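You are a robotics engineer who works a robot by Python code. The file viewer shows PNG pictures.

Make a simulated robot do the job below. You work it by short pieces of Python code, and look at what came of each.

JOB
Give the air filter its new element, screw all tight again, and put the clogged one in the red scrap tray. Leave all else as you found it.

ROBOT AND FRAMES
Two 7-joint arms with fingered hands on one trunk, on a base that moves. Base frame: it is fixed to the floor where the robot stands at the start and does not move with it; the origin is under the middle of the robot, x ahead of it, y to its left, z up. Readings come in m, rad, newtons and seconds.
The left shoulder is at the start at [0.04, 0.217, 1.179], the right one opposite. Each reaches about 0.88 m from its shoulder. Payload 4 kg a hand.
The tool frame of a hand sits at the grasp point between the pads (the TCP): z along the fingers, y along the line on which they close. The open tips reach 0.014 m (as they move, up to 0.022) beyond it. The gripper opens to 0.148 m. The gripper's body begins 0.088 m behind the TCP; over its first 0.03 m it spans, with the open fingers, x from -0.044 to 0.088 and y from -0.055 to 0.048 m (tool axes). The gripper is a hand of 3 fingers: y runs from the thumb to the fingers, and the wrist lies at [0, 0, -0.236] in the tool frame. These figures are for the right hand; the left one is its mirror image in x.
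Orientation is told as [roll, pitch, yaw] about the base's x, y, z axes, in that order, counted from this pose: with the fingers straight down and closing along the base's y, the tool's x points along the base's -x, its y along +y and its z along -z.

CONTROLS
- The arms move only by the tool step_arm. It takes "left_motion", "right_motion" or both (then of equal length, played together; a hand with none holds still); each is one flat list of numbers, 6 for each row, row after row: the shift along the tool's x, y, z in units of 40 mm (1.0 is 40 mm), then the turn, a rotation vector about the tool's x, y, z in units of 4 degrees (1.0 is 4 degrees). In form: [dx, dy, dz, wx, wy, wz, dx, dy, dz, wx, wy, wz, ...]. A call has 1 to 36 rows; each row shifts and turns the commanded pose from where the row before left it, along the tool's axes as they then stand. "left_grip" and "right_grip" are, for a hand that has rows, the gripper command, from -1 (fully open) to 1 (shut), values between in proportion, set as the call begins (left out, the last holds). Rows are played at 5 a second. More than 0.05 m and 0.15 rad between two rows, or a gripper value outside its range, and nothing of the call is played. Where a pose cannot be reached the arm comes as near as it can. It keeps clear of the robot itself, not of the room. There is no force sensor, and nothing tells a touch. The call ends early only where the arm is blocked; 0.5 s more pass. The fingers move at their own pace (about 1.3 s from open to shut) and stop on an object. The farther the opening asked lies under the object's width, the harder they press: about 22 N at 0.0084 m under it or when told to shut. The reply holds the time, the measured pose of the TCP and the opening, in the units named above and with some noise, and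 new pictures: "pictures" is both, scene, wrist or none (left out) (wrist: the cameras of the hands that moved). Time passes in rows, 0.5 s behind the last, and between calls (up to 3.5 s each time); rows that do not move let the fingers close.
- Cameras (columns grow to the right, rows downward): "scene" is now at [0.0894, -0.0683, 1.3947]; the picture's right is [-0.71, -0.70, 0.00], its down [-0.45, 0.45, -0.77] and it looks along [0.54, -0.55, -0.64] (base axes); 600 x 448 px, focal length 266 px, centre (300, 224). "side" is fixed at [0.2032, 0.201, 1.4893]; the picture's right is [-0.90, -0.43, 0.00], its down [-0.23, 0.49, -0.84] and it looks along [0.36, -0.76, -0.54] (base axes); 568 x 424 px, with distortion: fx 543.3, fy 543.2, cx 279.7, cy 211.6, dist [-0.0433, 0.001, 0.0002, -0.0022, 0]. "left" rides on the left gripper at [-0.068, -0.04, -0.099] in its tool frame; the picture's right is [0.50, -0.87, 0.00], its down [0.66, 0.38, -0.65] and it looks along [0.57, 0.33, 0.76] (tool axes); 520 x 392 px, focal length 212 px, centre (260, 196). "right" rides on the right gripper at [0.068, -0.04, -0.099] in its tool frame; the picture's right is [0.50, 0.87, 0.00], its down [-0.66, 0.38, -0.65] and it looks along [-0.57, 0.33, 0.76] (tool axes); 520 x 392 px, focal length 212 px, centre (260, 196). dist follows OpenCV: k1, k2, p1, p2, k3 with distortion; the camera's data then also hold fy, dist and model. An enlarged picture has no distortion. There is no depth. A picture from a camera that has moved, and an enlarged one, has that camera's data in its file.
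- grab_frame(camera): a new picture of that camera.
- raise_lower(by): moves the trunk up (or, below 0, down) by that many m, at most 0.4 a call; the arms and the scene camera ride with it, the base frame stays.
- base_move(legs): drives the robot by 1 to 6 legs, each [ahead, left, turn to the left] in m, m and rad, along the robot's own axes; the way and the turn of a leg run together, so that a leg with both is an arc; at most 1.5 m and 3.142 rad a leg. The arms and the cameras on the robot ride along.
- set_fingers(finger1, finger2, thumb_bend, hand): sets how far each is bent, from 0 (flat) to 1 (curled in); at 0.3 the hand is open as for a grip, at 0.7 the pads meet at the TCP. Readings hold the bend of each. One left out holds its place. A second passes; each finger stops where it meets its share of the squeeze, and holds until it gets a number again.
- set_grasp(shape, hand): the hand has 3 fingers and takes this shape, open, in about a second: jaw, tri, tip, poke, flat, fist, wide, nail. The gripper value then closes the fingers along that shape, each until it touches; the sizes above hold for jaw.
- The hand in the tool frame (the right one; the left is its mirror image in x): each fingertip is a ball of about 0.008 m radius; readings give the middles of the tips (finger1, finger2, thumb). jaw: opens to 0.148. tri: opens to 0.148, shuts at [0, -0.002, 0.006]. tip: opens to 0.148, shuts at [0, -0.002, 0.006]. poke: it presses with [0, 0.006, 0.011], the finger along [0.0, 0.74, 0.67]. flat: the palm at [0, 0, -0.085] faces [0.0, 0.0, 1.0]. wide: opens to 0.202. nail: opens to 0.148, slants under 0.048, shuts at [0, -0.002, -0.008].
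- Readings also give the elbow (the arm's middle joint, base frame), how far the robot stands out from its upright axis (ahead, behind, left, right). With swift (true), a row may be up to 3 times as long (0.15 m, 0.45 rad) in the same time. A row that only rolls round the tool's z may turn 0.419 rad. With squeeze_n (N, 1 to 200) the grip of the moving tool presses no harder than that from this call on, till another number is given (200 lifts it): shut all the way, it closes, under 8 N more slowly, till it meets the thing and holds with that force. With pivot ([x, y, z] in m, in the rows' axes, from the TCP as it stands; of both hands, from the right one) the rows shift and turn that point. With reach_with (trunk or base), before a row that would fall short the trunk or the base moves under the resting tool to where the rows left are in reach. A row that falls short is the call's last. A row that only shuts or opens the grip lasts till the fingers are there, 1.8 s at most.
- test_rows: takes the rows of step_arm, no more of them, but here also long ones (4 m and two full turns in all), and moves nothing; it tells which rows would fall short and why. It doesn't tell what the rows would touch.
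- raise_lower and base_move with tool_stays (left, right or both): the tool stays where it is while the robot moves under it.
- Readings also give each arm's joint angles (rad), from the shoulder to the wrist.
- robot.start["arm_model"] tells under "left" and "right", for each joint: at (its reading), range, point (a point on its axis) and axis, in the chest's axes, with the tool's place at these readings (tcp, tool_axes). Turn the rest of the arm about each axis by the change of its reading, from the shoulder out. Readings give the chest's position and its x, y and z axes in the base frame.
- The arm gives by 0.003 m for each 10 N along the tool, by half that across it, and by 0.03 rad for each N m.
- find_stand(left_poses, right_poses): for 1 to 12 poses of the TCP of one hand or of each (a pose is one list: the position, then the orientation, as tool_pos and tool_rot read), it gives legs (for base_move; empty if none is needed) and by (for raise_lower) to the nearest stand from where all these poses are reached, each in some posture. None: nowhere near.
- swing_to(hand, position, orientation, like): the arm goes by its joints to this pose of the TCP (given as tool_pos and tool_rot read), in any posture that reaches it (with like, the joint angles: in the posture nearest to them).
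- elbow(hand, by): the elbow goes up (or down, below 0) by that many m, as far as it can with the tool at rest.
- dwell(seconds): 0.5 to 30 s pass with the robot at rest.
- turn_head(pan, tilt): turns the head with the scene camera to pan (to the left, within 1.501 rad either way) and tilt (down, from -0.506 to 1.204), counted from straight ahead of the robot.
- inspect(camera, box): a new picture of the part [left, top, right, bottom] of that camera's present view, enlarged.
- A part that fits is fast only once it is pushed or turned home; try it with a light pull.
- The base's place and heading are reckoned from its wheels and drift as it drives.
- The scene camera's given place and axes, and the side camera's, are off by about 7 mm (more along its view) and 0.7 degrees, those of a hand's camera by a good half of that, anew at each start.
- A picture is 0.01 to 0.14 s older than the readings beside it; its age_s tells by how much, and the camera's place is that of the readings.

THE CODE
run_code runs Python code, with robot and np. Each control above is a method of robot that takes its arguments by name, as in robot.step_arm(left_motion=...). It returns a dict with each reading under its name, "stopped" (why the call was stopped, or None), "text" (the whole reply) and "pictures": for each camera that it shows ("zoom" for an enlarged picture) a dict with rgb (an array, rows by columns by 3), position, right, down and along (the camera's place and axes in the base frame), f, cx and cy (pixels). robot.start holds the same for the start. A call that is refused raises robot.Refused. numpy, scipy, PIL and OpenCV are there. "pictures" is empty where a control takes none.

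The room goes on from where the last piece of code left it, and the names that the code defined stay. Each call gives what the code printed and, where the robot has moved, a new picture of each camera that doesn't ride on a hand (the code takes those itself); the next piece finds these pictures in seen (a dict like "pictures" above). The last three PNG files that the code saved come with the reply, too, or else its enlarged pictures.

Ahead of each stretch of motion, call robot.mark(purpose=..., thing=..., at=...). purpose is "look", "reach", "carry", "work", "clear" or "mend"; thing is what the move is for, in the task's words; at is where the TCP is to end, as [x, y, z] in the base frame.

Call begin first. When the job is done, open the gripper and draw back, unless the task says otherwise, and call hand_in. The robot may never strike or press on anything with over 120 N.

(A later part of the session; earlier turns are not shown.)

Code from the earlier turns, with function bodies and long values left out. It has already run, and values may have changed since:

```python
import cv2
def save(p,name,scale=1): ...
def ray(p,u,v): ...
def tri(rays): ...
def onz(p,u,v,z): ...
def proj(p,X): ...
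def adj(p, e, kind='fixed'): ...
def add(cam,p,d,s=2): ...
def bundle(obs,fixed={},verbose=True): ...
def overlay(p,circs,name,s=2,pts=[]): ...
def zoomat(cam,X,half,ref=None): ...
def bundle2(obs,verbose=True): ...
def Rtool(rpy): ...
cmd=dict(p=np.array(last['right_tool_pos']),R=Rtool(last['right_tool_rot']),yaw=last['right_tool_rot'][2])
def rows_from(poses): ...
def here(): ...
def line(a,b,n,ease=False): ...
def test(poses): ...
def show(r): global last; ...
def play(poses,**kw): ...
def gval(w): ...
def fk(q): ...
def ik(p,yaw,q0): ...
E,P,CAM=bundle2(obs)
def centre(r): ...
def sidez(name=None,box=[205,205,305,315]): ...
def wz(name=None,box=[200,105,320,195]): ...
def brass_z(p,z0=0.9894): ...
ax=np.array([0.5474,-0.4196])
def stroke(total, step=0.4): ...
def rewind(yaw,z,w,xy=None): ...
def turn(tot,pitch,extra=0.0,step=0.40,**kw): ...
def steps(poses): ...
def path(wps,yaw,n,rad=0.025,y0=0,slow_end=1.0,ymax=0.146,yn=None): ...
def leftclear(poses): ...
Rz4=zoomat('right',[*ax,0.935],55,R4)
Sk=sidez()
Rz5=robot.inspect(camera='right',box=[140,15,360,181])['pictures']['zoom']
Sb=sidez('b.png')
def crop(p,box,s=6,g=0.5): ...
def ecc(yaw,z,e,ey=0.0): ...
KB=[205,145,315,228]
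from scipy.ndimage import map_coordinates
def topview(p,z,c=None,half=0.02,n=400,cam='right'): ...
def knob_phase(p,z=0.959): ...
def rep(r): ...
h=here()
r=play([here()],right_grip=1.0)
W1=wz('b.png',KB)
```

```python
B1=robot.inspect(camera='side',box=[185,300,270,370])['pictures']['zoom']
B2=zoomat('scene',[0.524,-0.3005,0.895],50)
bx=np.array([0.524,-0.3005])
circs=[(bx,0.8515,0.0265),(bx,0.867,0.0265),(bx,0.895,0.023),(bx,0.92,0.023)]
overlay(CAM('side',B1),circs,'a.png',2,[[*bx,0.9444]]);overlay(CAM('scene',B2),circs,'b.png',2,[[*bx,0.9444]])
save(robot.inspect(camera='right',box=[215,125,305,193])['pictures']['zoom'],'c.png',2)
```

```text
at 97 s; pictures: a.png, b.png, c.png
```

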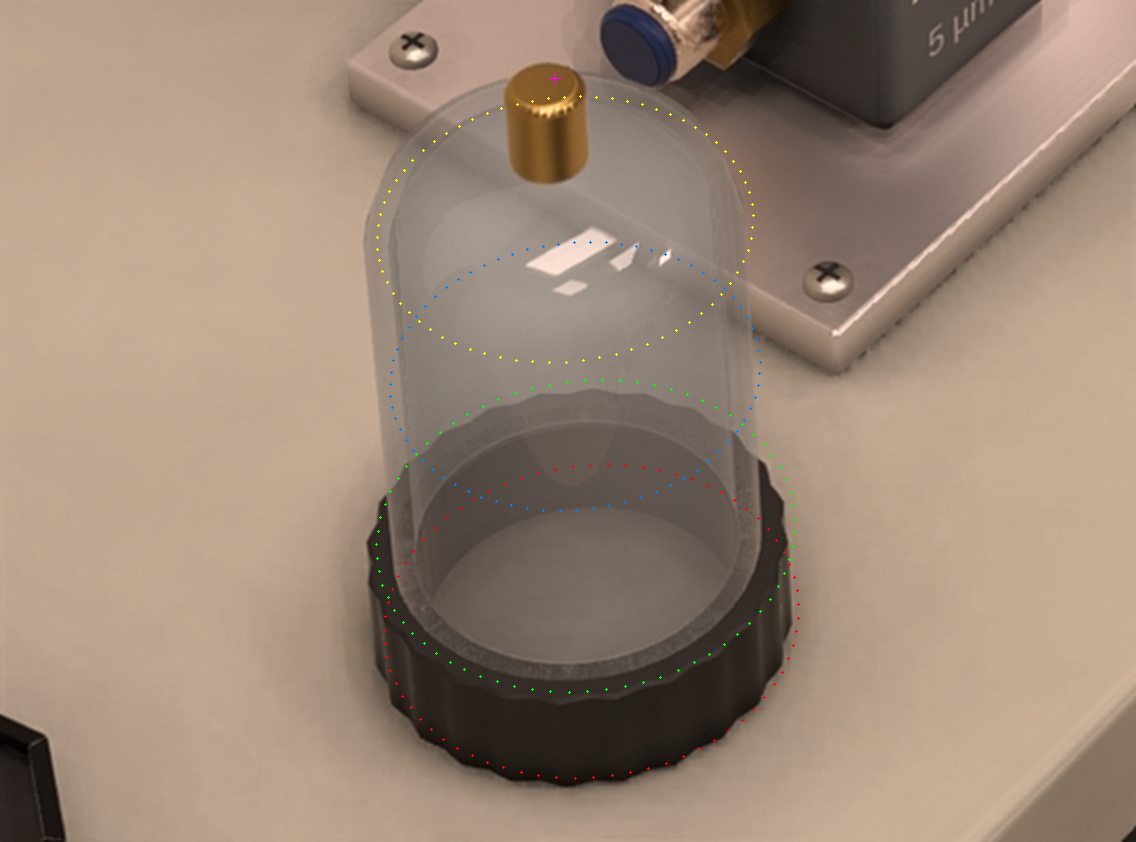

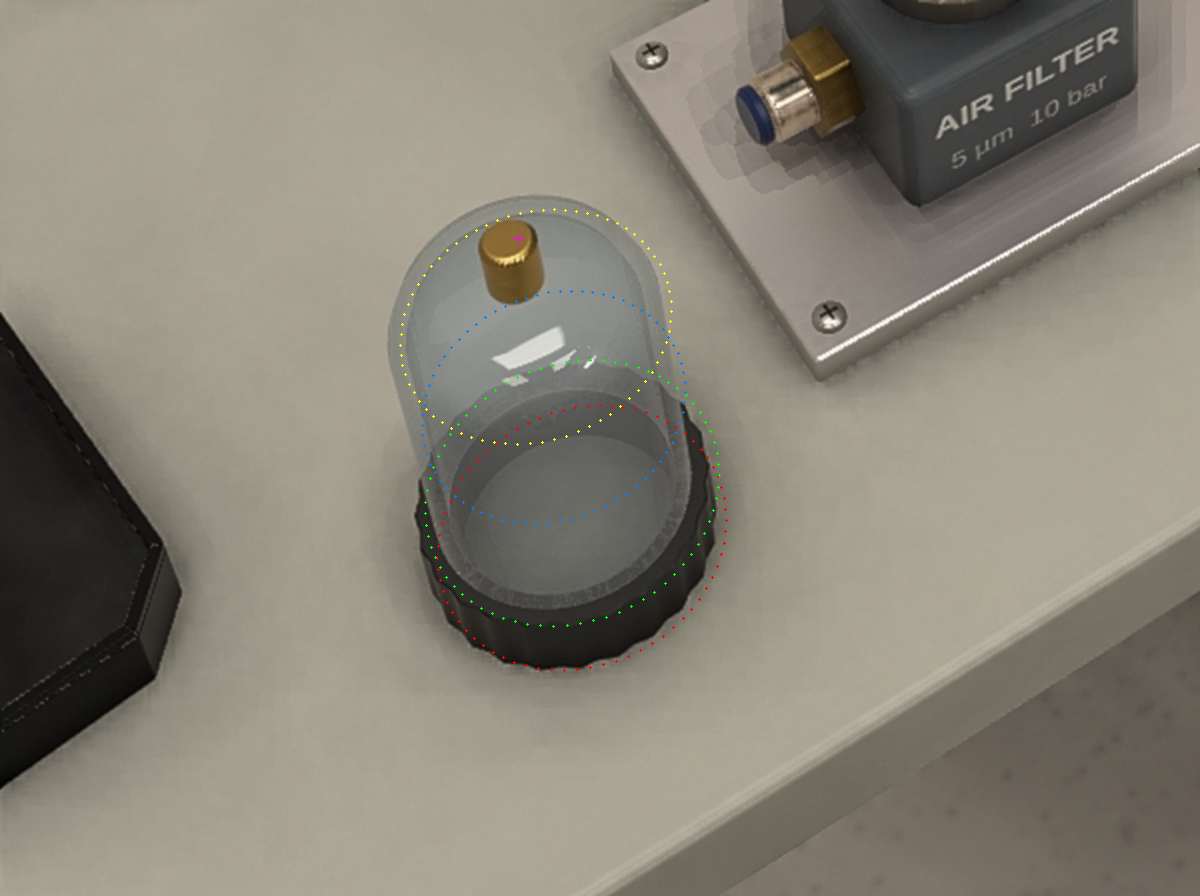

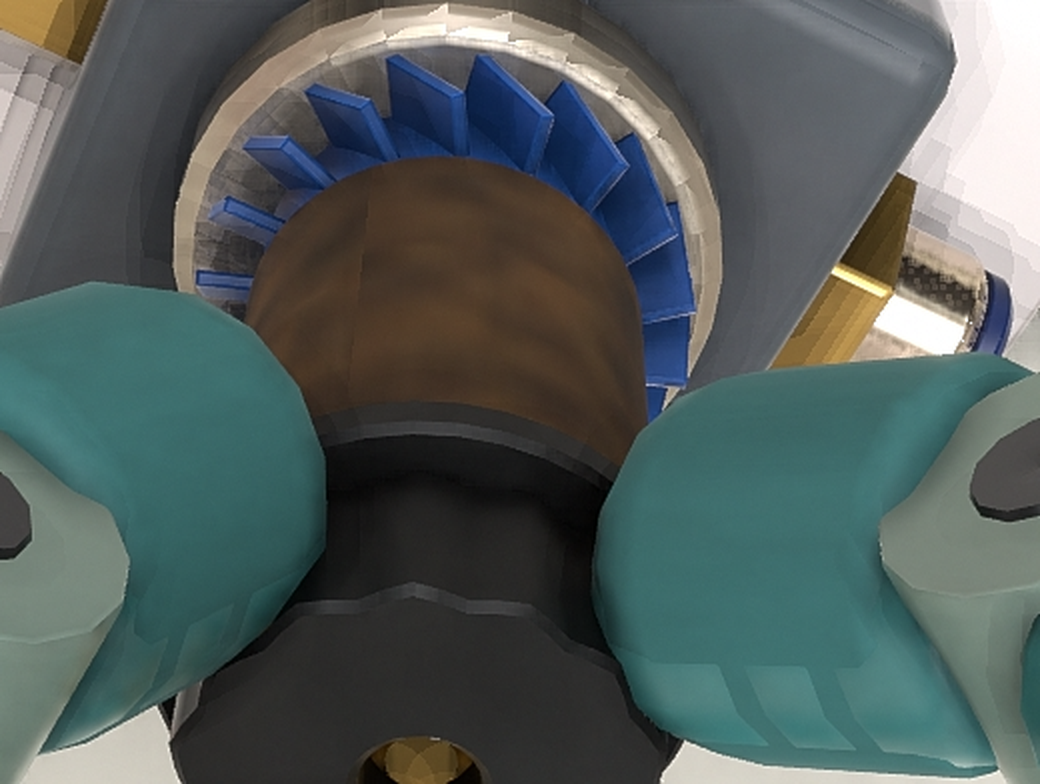

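```python
robot.mark(purpose='mend',thing='black knob on the element',at=[*map(float,ax),0.958])
y=cmd['yaw']
r=play([ecc(y-0.05,0.956,0.005,0.001),ecc(y-0.19,0.958,0.008),ecc(y-0.33,0.958,0.011)],right_grip=gval(0.06));rep(r)
r=robot.set_fingers(finger1=0.65,finger2=0.65,thumb_bend=0.72,hand='right');show(r);rep(r)
W0=wz('a.png',KB)
robot.mark(purpose='work',thing='black knob on the element',at=[*map(float,ax),0.958])
y=cmd['yaw']
r=play([ecc(y+a,0.958,e,0.002*a/0.3) for a,e in ((0.07,0.0105),(0.15,0.010),(0.23,0.009),(0.3,0.008))]);rep(r)
W1=wz('b.png',KB);print(knob_phase(W1));save(zoomat('scene',[*ax,0.945],42),'c.png',2)
```

```text
t 98.0 stop None pos [0.5374, -0.4134, 0.9599] rot [0.002, -0.004, -0.589] err mm [-0.9  0.1  1.9] dyaw 0.001 w 0.0593 
   q [-0.852, 2.103, 0.688, 2.169, -1.815, 1.407, 2.705] tips [[0.031, 0.0184, 0.0065], [-0.0356, 0.0202, 0.0057], [-0.0007, -0.0365, 0.0064]] chest z 1.1803
   tool-frame give mm [ 0.8 -0.4 -1.9] knob in tool [-2.8  1.3  6.2] r 29.9 z_t 0.9537 bend [0.55, 0.53, 0.54] chest [0.1539, -0.0843, 1.1803]
t 99.4 stop None pos [0.5355, -0.4165, 0.9595] rot [0.0, -0.006, -0.592] err mm [-2.8 -3.   1.5] dyaw -0.002 w 0.0109 
   q [-0.845, 2.101, 0.686, 2.171, -1.819, 1.415, 2.704] tips [[0.016, 0.0092, 0.0054], [-0.0243, 0.0167, 0.0095], [-0.0006, -0.012, 0.0069]] chest z 1.1804
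   tool-frame give mm [ 0.6 -4.  -1.5] knob in tool [-5.   8.5  7.3] r 13.0 z_t 0.9523 bend [0.65, 0.58, 0.69] chest [0.1516, -0.0862, 1.1804]
t 100.8 stop None pos [0.5351, -0.4183, 0.96] rot [0.001, -0.001, -0.299] err mm [-5.2 -2.9  2. ] dyaw -0.009 w 0.01 
   q [-0.824, 2.108, 0.654, 2.164, -1.796, 1.395, 2.402] tips [[0.016, 0.0092, 0.0054], [-0.0281, 0.0128, 0.0092], [0.0006, -0.0107, 0.0074]] chest z 1.1797
   tool-frame give mm [ 4.1 -4.3 -2. ] knob in tool [-6.1 10.4  7.3] r 14.1 z_t 0.9527 bend [0.65, 0.57, 0.7] chest [0.1512, -0.0854, 1.1797]
(np.float64(-0.189), array([ 0.19,  0.71, 12.99]), np.float64(0.32))
at 101 s; pictures: scene, side, a.png, b.png, c.png
```

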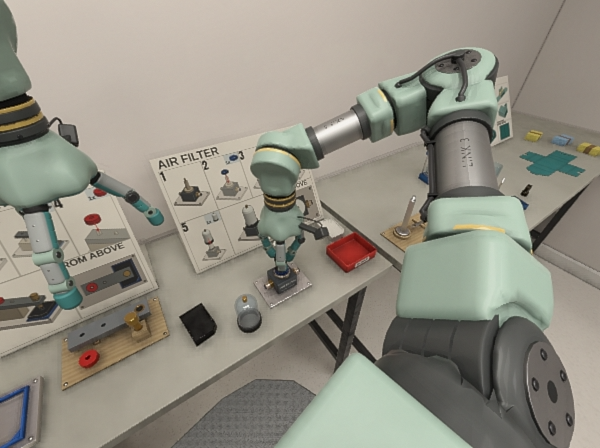

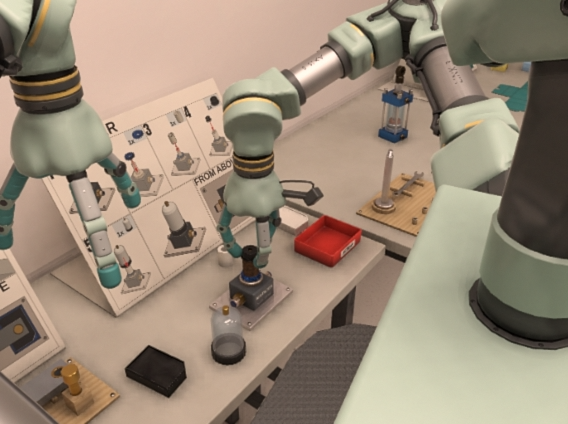

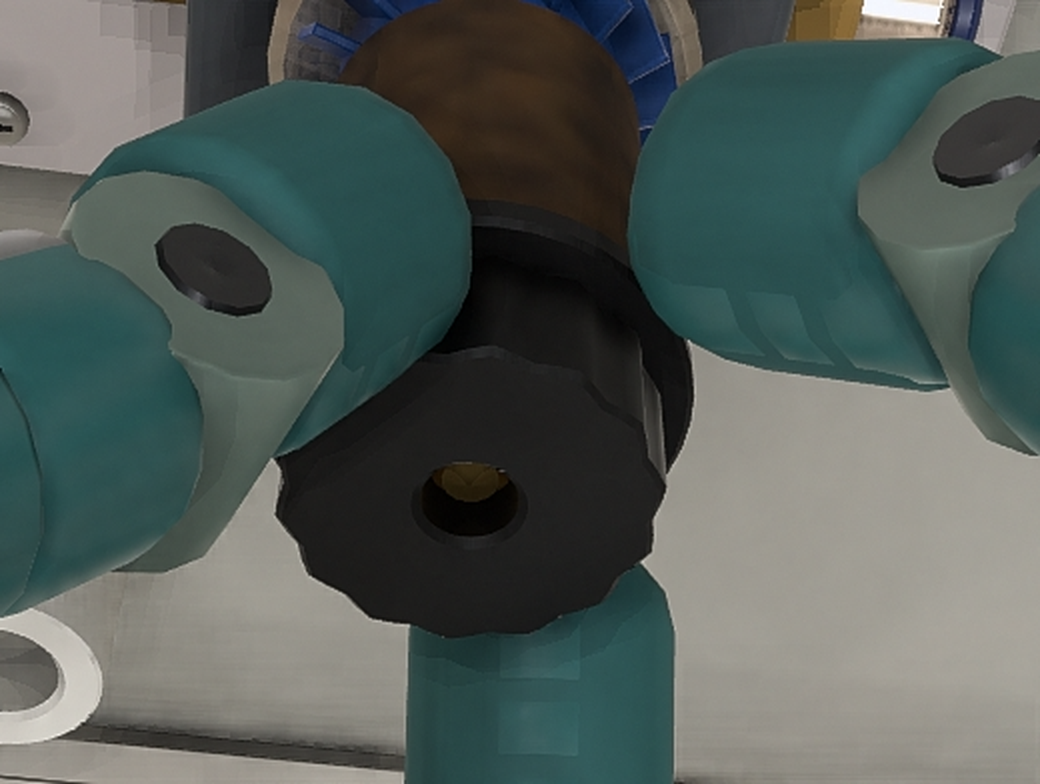

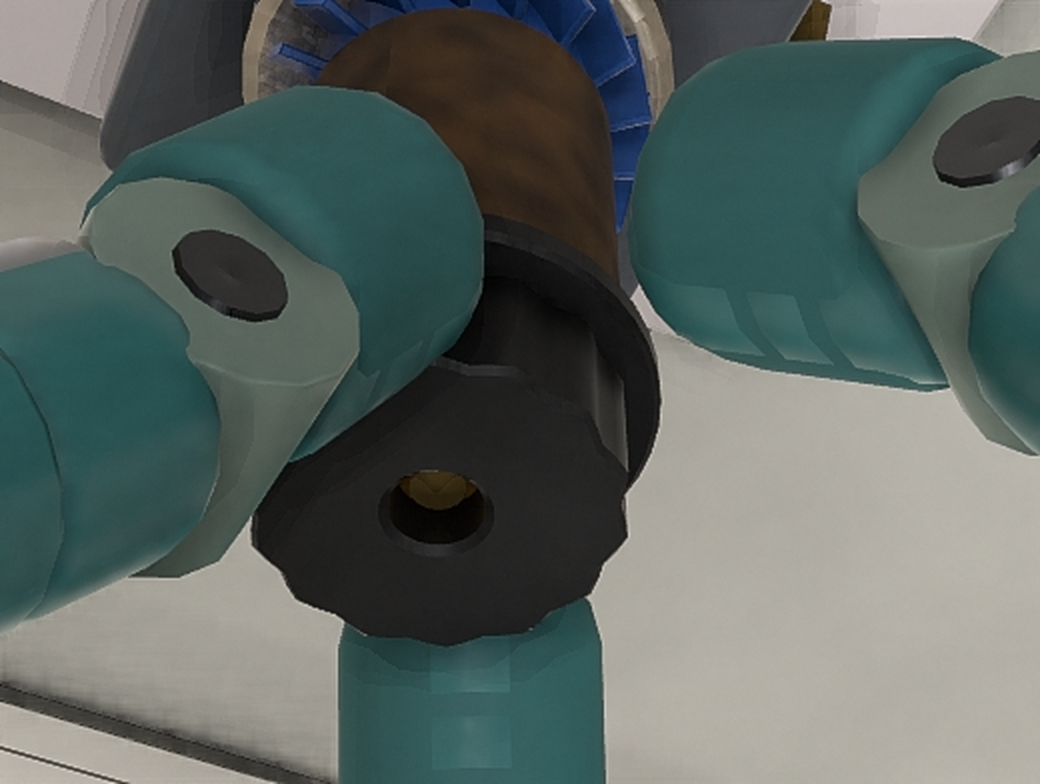

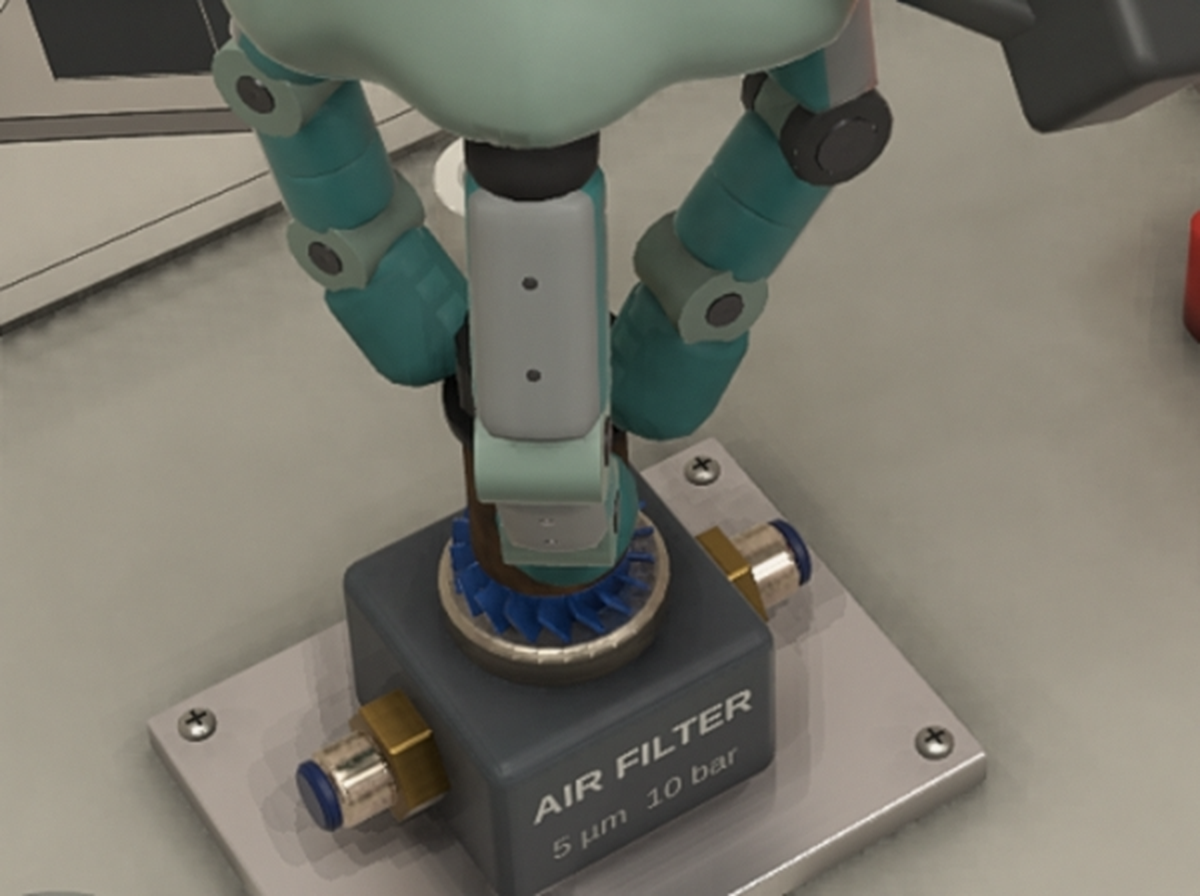

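```python
y=cmd['yaw']
r=play([ecc(y+a,0.958,e,0.002) for a,e in ((0.05,0.0065),(0.1,0.005),(0.15,0.0035),(0.2,0.002))]);rep(r)
W1=wz('b.png',KB);print(knob_phase(W1))
```

```text
t 102.2 stop None pos [0.5333, -0.4207, 0.9594] rot [-0.002, 0.014, -0.115] err mm [-12.3  -3.3   1.4] dyaw -0.025 w 0.0089 
   q [-0.822, 2.122, 0.634, 2.143, -1.77, 1.382, 2.197] tips [[0.016, 0.0092, 0.0054], [-0.0297, 0.0136, 0.0089], [0.0002, -0.0095, 0.0063]] chest z 1.1802
   tool-frame give mm [11.8 -4.7 -1.2] knob in tool [-6.8 12.4  6.9] r 15.0 z_t 0.9524 bend [0.65, 0.56, 0.69] chest [0.1476, -0.0873, 1.1802]
(np.float64(-0.177), array([-0.28,  1.38, 13.  ]), np.float64(0.31))
at 102 s; pictures: scene, side, b.png
```

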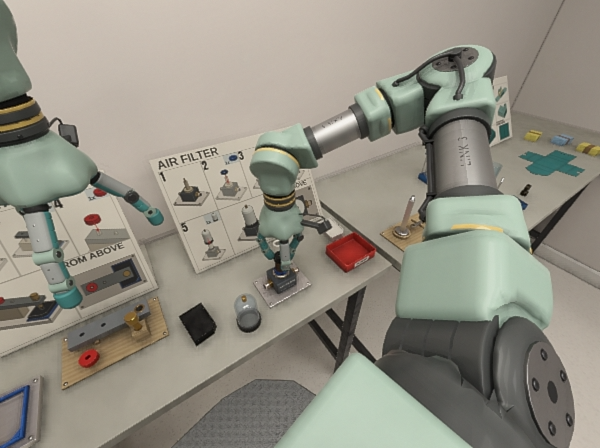

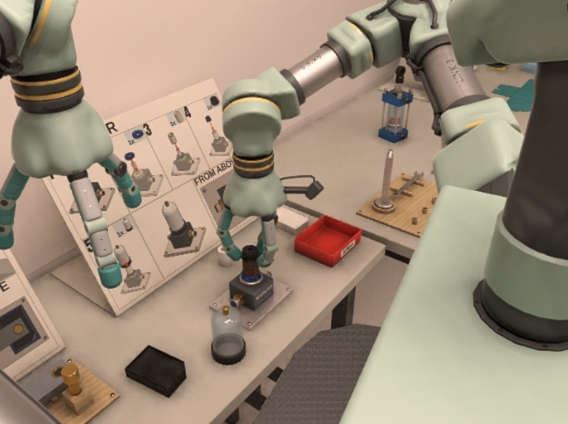

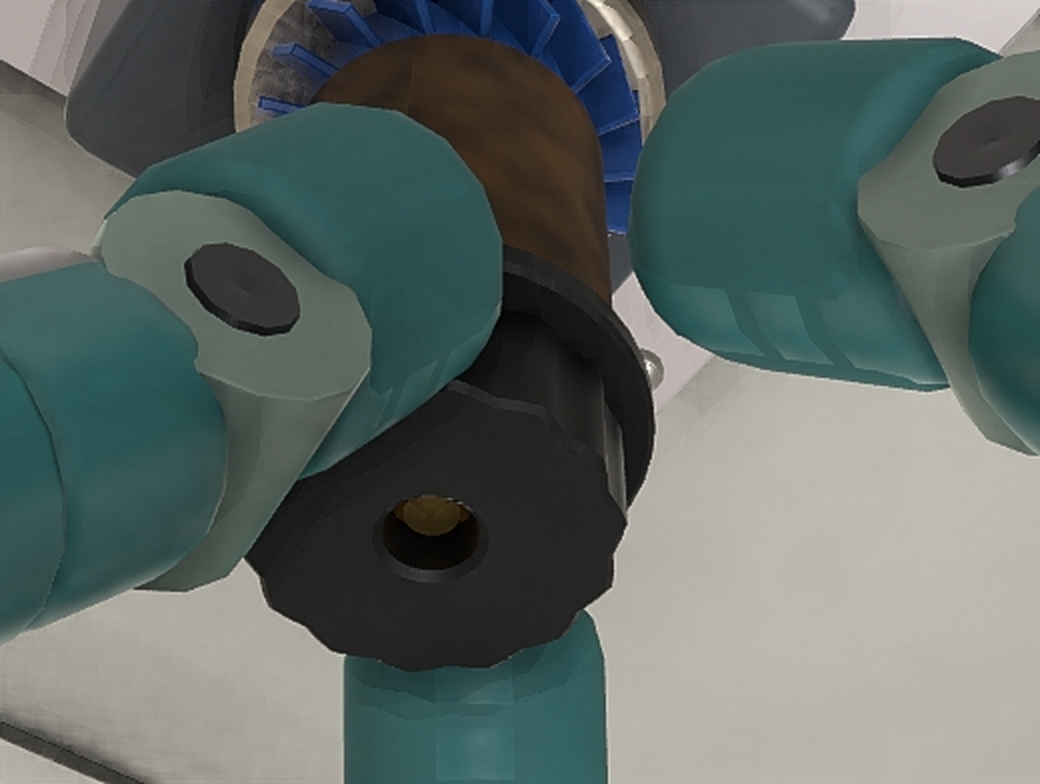

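```python
y=cmd['yaw']
r=play([ecc(y+a,0.958,0.002,ey) for a,ey in ((0.02,0.0005),(0.04,-0.001),(0.06,-0.0025))]);rep(r)
W1=wz('b.png',KB);print(knob_phase(W1));print(r['chest axes'])
```

```text
t 103.3 stop None pos [0.5326, -0.4239, 0.958] rot [-0.004, 0.027, -0.055] err mm [-12.7  -1.9   0. ] dyaw -0.025 w 0.0068 
   q [-0.831, 2.114, 0.642, 2.133, -1.773, 1.403, 2.114] tips [[0.016, 0.0092, 0.0054], [-0.0307, 0.017, 0.0105], [-0.0005, -0.0065, 0.005]] chest z 1.1789
   tool-frame give mm [12.6 -2.6  0.4] knob in tool [-6.8 16.6  7. ] r 15.9 z_t 0.9508 bend [0.65, 0.54, 0.69] chest [0.1486, -0.0867, 1.1789]
(np.float64(-0.172), array([ 0.65,  1.53, 13.06]), np.float64(0.32))
[[1.0, 0.0004, 0.0006], [-0.0004, 1.0, 0.0032], [-0.0006, -0.0032, 1.0]]
at 103 s; pictures: scene, side, b.png
```

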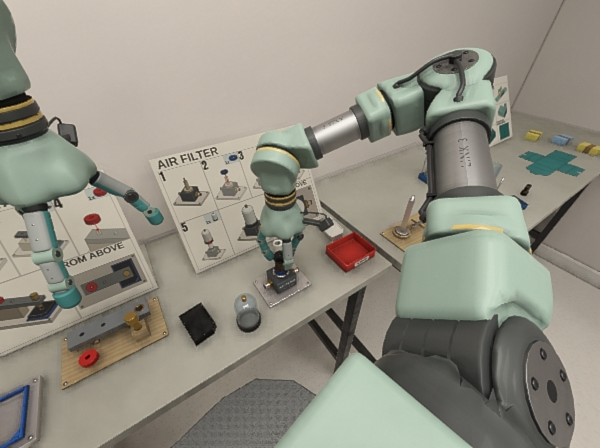

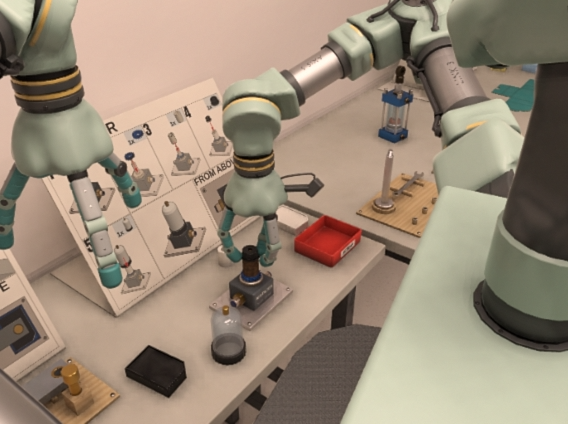

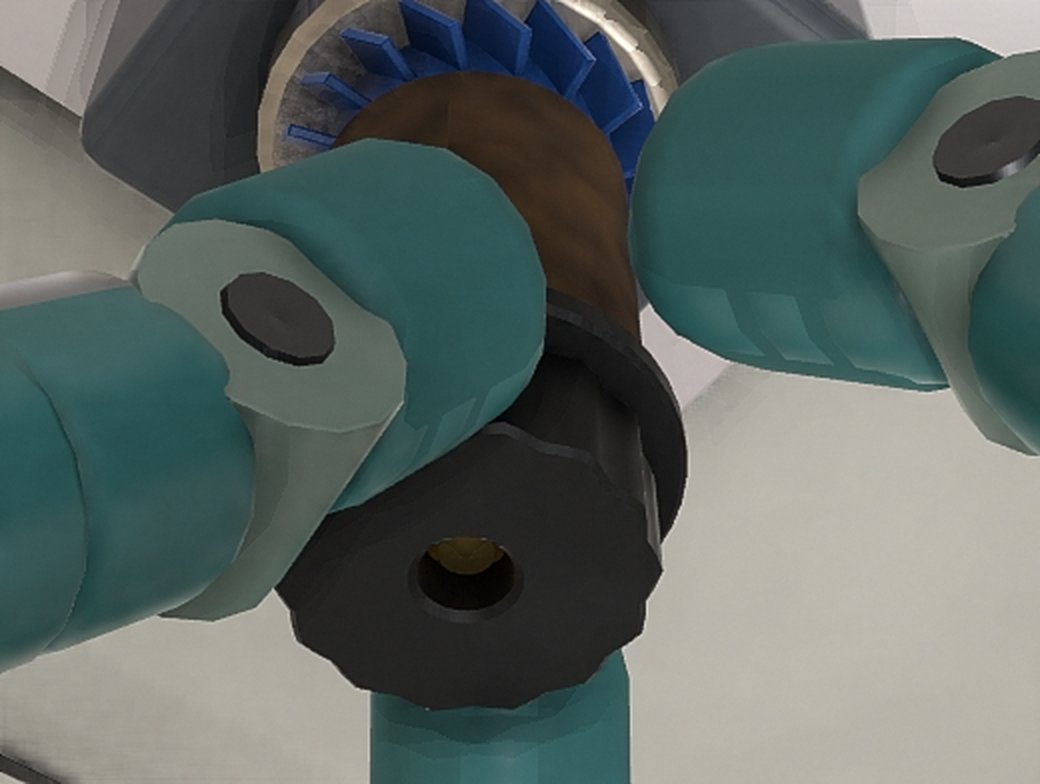

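```python
Wd=robot.inspect(camera='right',box=[150,30,370,196])['pictures']['zoom']
overlay(CAM('right',Wd),[],'a.png',2,[P[k] for k in ('sF','sR','sB','sL')])
print({k:np.round(proj(CAM('right',Wd),P[k])*2,1).tolist() for k in ('sF','sR','sB')})
print({k:np.round(proj(CAM('right',Rz5),P[k])*2,1).tolist() for k in ('sF','sR','sB')}, knob_phase(Rz5))
Sn=sidez();save(np.hstack([crop(Sk,(215,140,315,240)),crop(Sn,(215,140,315,240))]),'b.png')
```

```text
{'sF': [794.2, 528.3], 'sR': [388.3, 173.7], 'sB': [185.8, 497.1]}
{'sF': [833.2, 518.8], 'sR': [517.6, 105.4], 'sB': [267.9, 398.5]} (np.float64(0.041), array([ 1.53,  1.01, 11.8 ]), np.float64(0.08))
at 103 s; pictures: a.png, b.png
```

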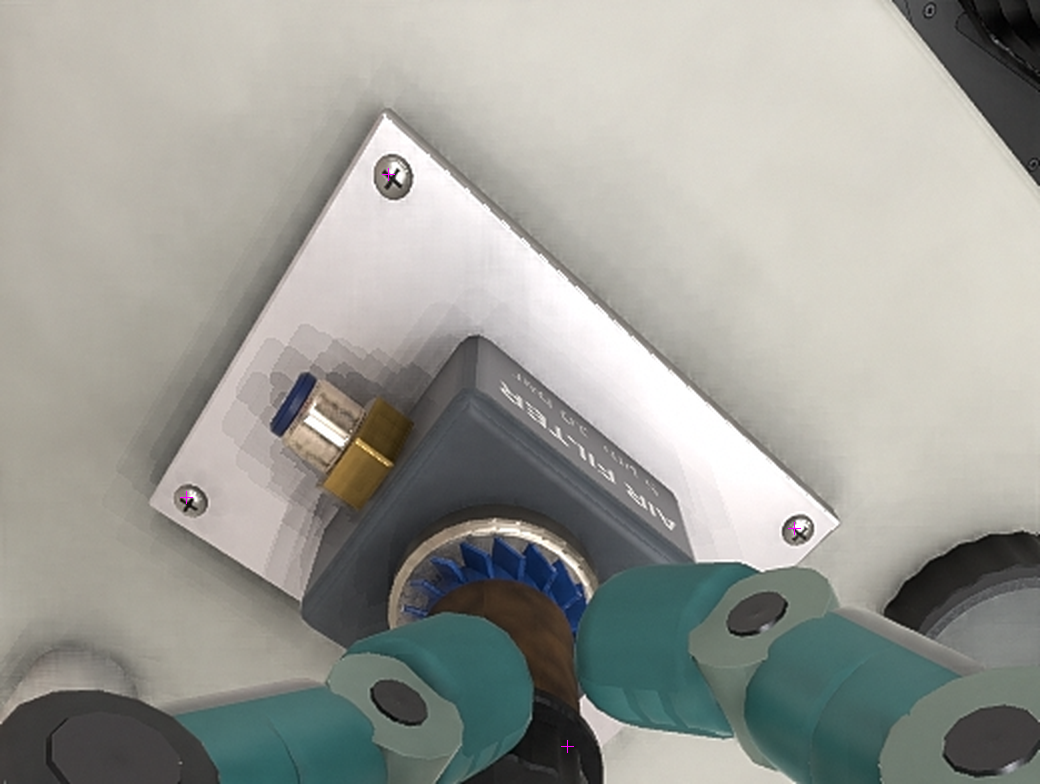

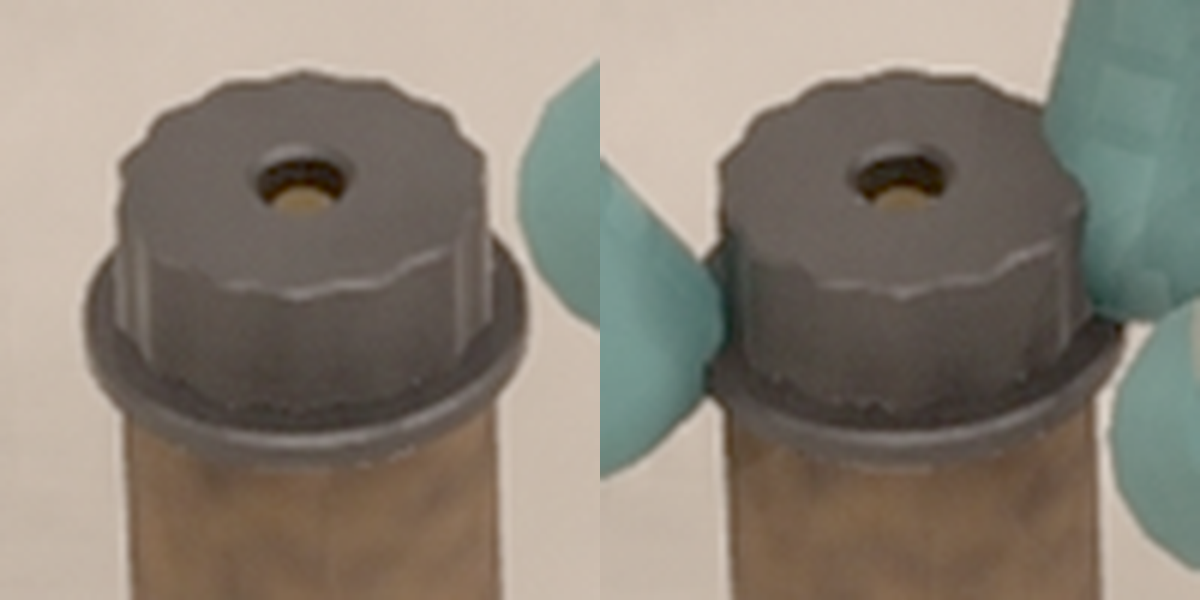

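```python
r=robot.dwell(seconds=3);show(r);rep(r)
W1=wz('b.png',KB);print(knob_phase(W1))
Sn2=sidez();save(np.hstack([crop(Sn,(215,140,315,240)),crop(Sn2,(215,140,315,240))]),'a.png')
```

```text
t 106.3 stop None pos [0.5326, -0.4239, 0.958] rot [-0.006, 0.027, -0.052] err mm [-12.7  -1.9   0. ] dyaw -0.022 w 0.0068 
   q [-0.831, 2.115, 0.642, 2.133, -1.773, 1.405, 2.114] tips [[0.016, 0.0092, 0.0054], [-0.0307, 0.017, 0.0105], [-0.0005, -0.0065, 0.005]] chest z 1.1789
   tool-frame give mm [12.6 -2.5  0.4] knob in tool [-6.8 16.6  7. ] r 15.9 z_t 0.9508 bend [0.65, 0.54, 0.69] chest [0.1488, -0.0867, 1.1789]
(np.float64(-0.174), array([ 0.72,  1.61, 13.08]), np.float64(0.32))
at 106 s; pictures: scene, side, b.png, a.png
```

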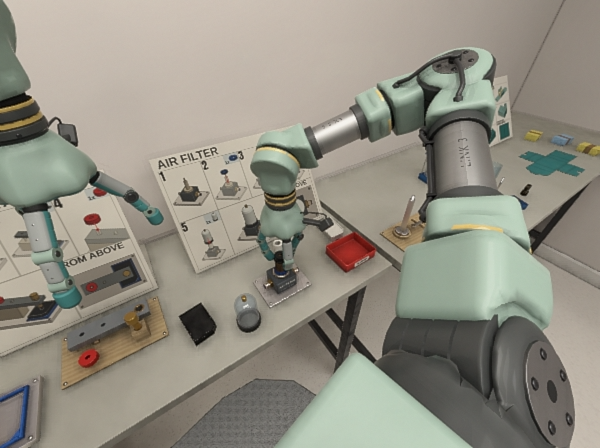

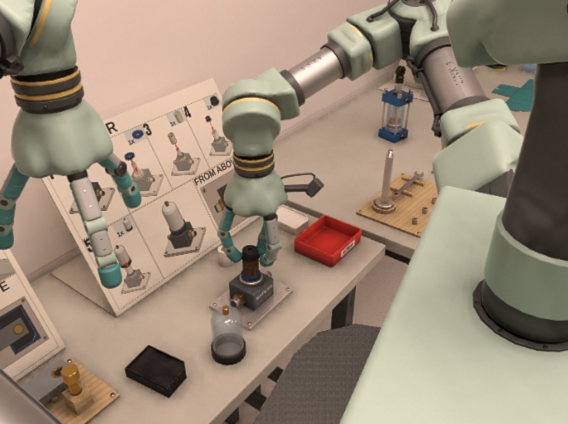

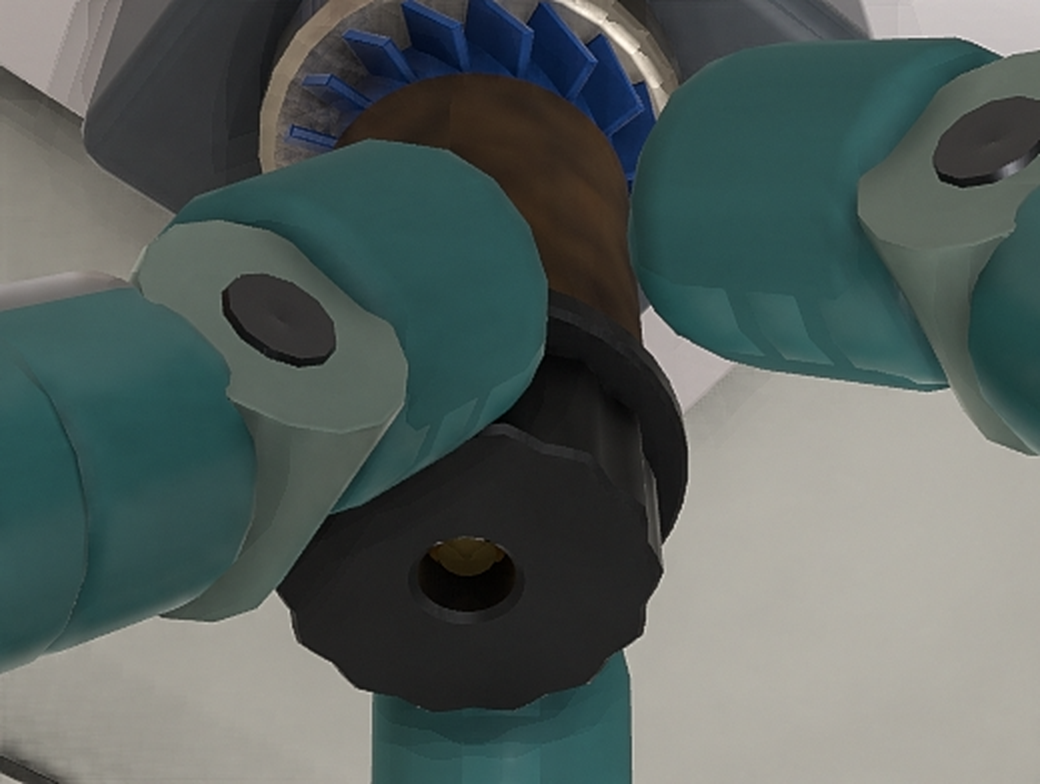

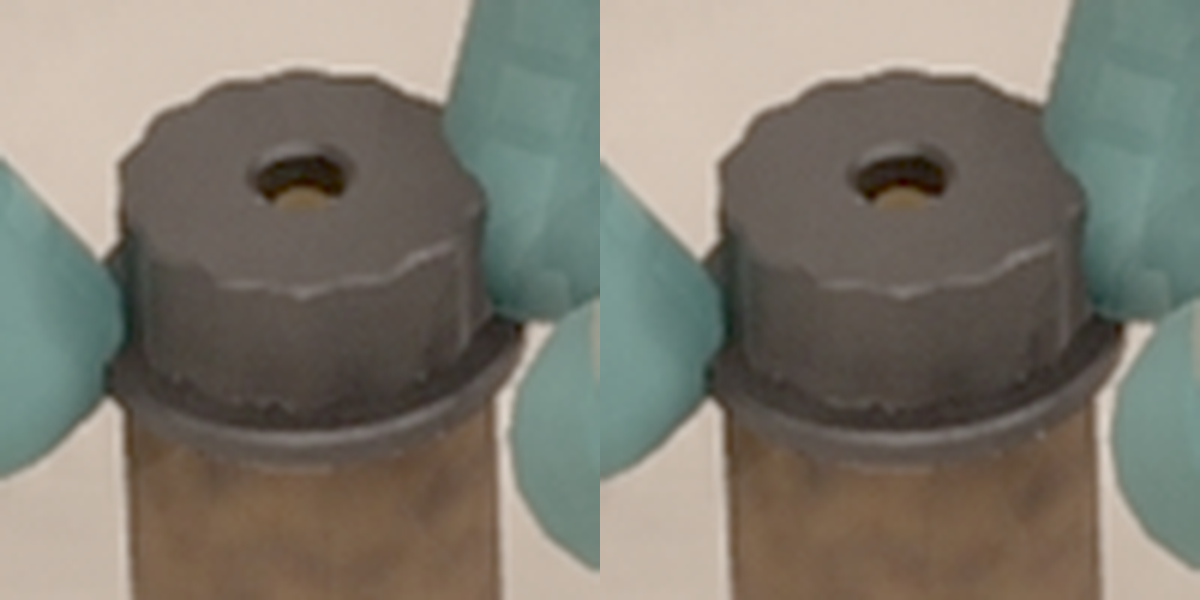

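```python
robot.mark(purpose='mend',thing='black knob on the element',at=[*map(float,ax),0.959])
y=cmd['yaw']
r=play([ecc(y,0.958,0.006,-0.003),ecc(y,0.958,0.010,-0.0035),ecc(y,0.958,0.013,-0.0035)]);rep(r)
r=play([ecc(y,0.958,0.013,-0.003),ecc(y,0.958,0.011,-0.002),ecc(y+0.05,0.958,0.006,0),ecc(y+0.13,0.958,0.0,0)],right_grip=gval(0.06));rep(r)
W1=wz('b.png',KB);print(knob_phase(W1))
Sn3=sidez();save(np.hstack([crop(Sk,(215,140,315,240),4),crop(Sn2,(215,140,315,240),4),crop(Sn3,(215,140,315,240),4)]),'a.png')
```

```text
t 107.2 stop None pos [0.5321, -0.4243, 0.9578] rot [-0.004, 0.008, -0.044] err mm [-2.2 -1.6 -0.2] dyaw -0.014 w 0.0064 
   q [-0.808, 2.094, 0.632, 2.169, -1.801, 1.4, 2.133] tips [[0.016, 0.0092, 0.0054], [-0.0307, 0.017, 0.0105], [-0.0005, -0.0065, 0.005]] chest z 1.1797
   tool-frame give mm [ 2.1 -1.7  0.2] knob in tool [-6.8 16.6  7. ] r 15.9 z_t 0.9507 bend [0.65, 0.54, 0.7] chest [0.1533, -0.0864, 1.1797]
t 108.5 stop None pos [0.5485, -0.4207, 0.9585] rot [0.004, 0.0, 0.097] err mm [ 1.1 -1.1  0.5] dyaw -0.003 w 0.0658 
   q [-0.824, 2.124, 0.639, 2.126, -1.77, 1.37, 1.979] tips [[0.0325, 0.0193, 0.0063], [-0.0363, 0.0211, 0.0055], [0.0008, -0.0399, 0.005]] chest z 1.1794
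   tool-frame give mm [-1.  -1.2 -0.5] knob in tool [-2.4 -0.1  5.6] r 31.9 z_t 0.9529 bend [0.54, 0.52, 0.52] chest [0.1542, -0.0847, 1.1794]
(np.float64(-0.18), array([-0.6 ,  0.8 , 12.88]), np.float64(0.33))
at 108 s; pictures: scene, side, b.png, a.png
```

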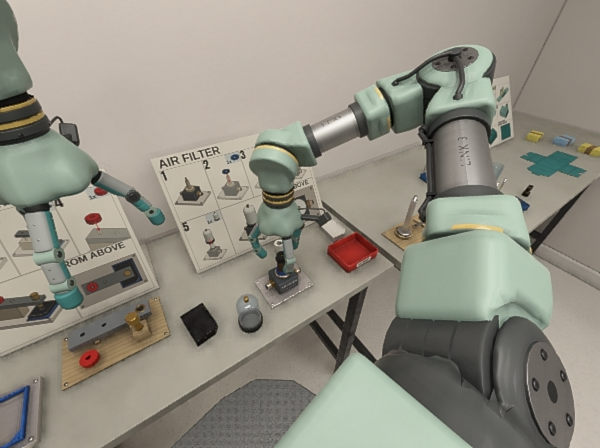

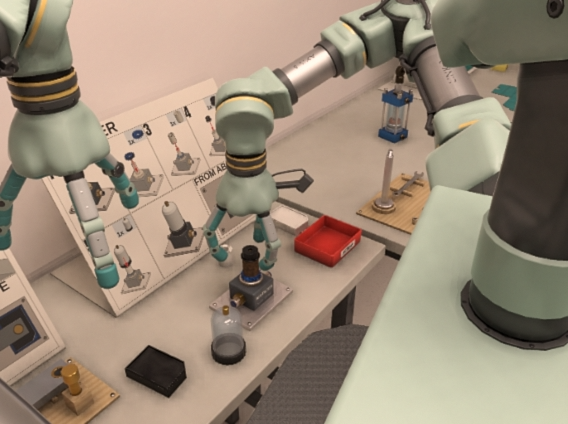

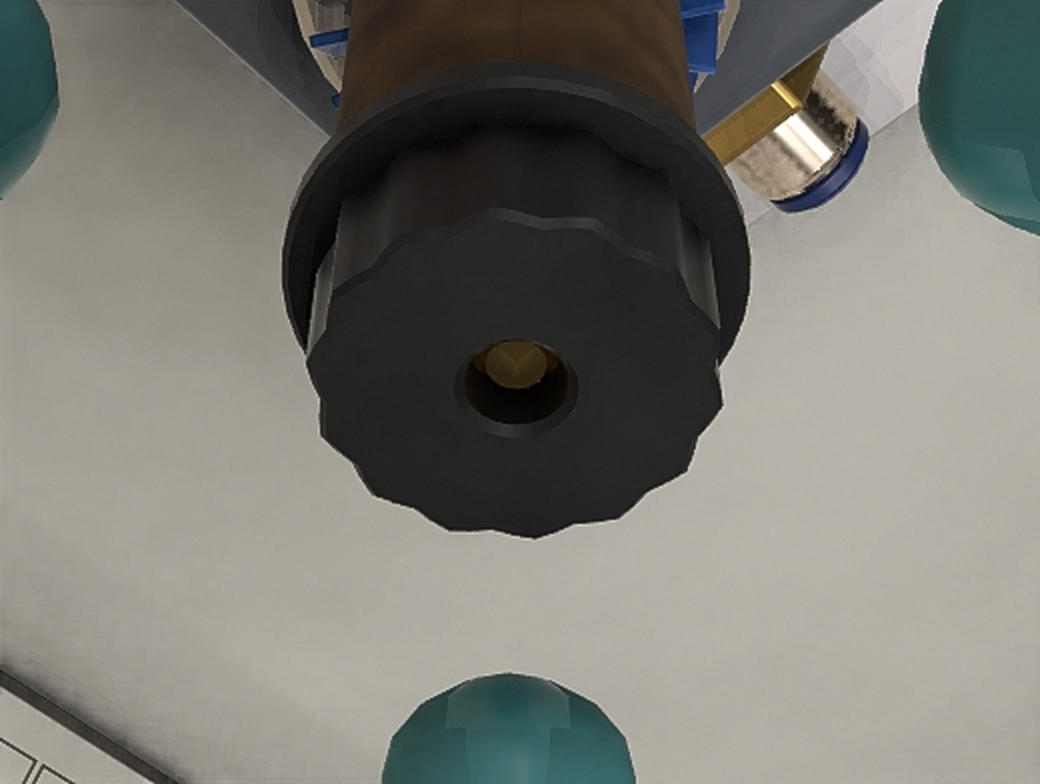

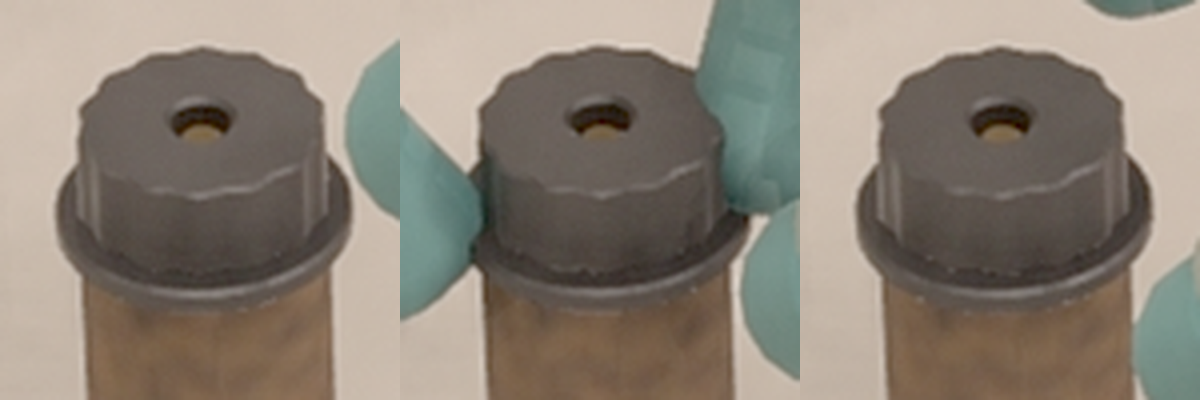

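```python
We=robot.inspect(camera='right',box=[205,108,315,191])['pictures']['zoom']
def unwrap(p,cam,r,z0,z1,a0,da,c=None,n=600,m=150):
    q=CAM(cam,p);c=ax if c is None else c
    A,Z=np.meshgrid(a0+np.linspace(-da,da,n),np.linspace(z1,z0,m))
    W=np.stack([c[0]+r*np.cos(A),c[1]+r*np.sin(A),Z],-1);uv=proj(q,W.reshape(-1,3))-0.5
    return np.stack([map_coordinates(p['rgb'][...,k].astype(float),[uv[:,1],uv[:,0]],order=3) for k in range(3)],-1).reshape(m,n,3)
def norm(im):
    g=im.mean(-1);g=g-cv2.GaussianBlur(g,(0,0),25);return np.clip(128+g/g.std()*45,0,255).astype(np.uint8)
q=CAM('side',Sk);d=q['position'][:2]-ax;a0=np.arctan2(d[1],d[0])
out=[]
for nm,(r_,z0,z1) in dict(knobtop=(0.0131,0.9565,0.9605),elem=(0.013,0.915,0.94),defl=(0.0165,0.903,0.911)).items():
    ims=[norm(unwrap(p,'side',r_,z0,z1,a0,0.8)) for p in (Sk,Sn2,Sn3)]
    for im in ims[1:]:
        cc=cv2.matchTemplate(im,ims[0][:,60:-60],cv2.TM_CCOEFF_NORMED)[0];print(nm,round((cc.argmax()-60)*1.6/599,4),round(cc.max(),2))
    out.append(np.hstack([ims[0],ims[2]]))
save(np.vstack(out),'a.png');save(We,'b.png',2)
```

```text
knobtop 0.0294 0.73
knobtop 0.024 0.91
elem 0.0134 0.89
elem 0.0134 0.91
defl 0.008 0.96
defl 0.0053 0.97
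at 108 s; pictures: a.png, b.png
```

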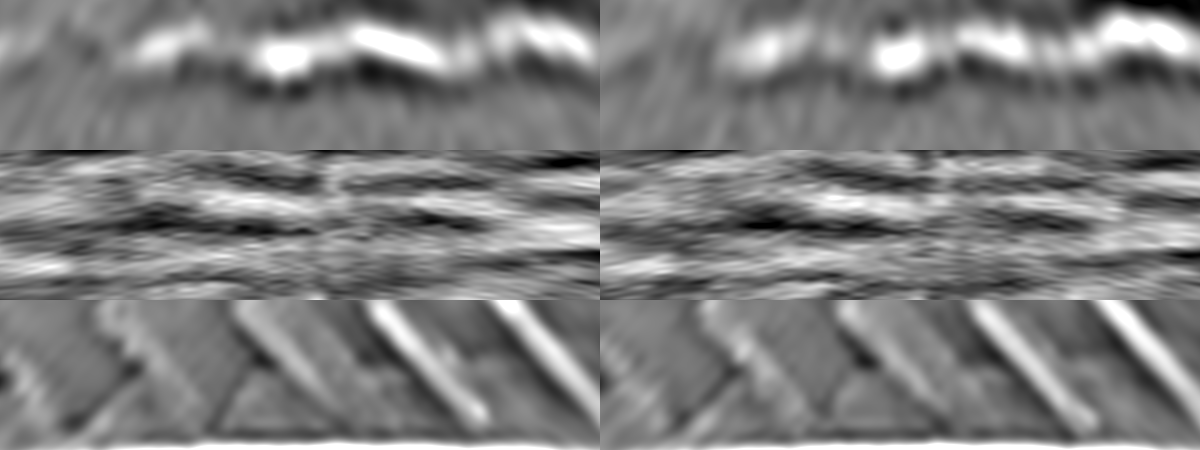

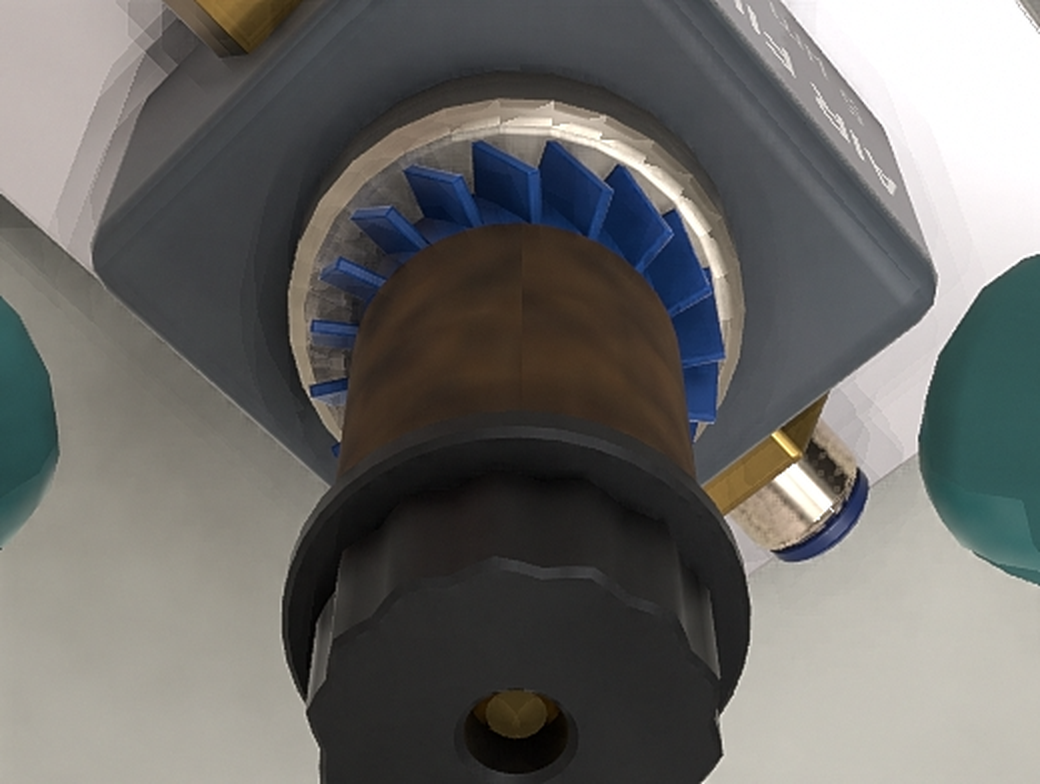

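```python
def shift(a,b,da,n=600,m=60):
    cc=cv2.matchTemplate(b,a[:,m:-m],cv2.TM_CCOEFF_NORMED)[0];i=cc.argmax()
    f=0 if i in(0,len(cc)-1) else 0.5*(cc[i-1]-cc[i+1])/(cc[i-1]-2*cc[i]+cc[i+1])
    return round((i+f-m)*2*da/(n-1),4),round(float(cc.max()),2)
a_side=a0
print('dwell creep',shift(*[norm(unwrap(p,'side',0.0131,0.9565,0.9605,a_side,0.8)) for p in (Sn,Sn2)],0.8))
print('after attempt 1',shift(*[norm(unwrap(p,'side',0.0131,0.9565,0.9605,a_side-0.4,0.5)) for p in (Sk,Sb)],0.5))
q=CAM('right',Rz4);d=q['position'][:2]-ax;aw=np.arctan2(d[1],d[0]);out=[]
for nm,(r_,z0,z1) in dict(knobtop=(0.0131,0.9565,0.9605),elem=(0.013,0.914,0.932),defl=(0.0165,0.905,0.911),boss=(0.0185,0.900,0.904)).items():
    ims=[norm(unwrap(p,'right',r_,z0,z1,aw,0.8)) for p in (Rz4,We)]
    print(nm,shift(*ims,0.8));out.append(np.hstack(ims))
save(np.vstack(out),'a.png')
```

```text
dwell creep (np.float64(0.001), 0.97)
after attempt 1 (np.float64(0.0155), 0.66)
knobtop (np.float64(-0.0622), 0.41)
elem (np.float64(-0.0761), 0.5)
defl (np.float64(-0.057), 0.73)
boss (np.float64(-0.0658), 0.22)
at 108 s; pictures: a.png
```

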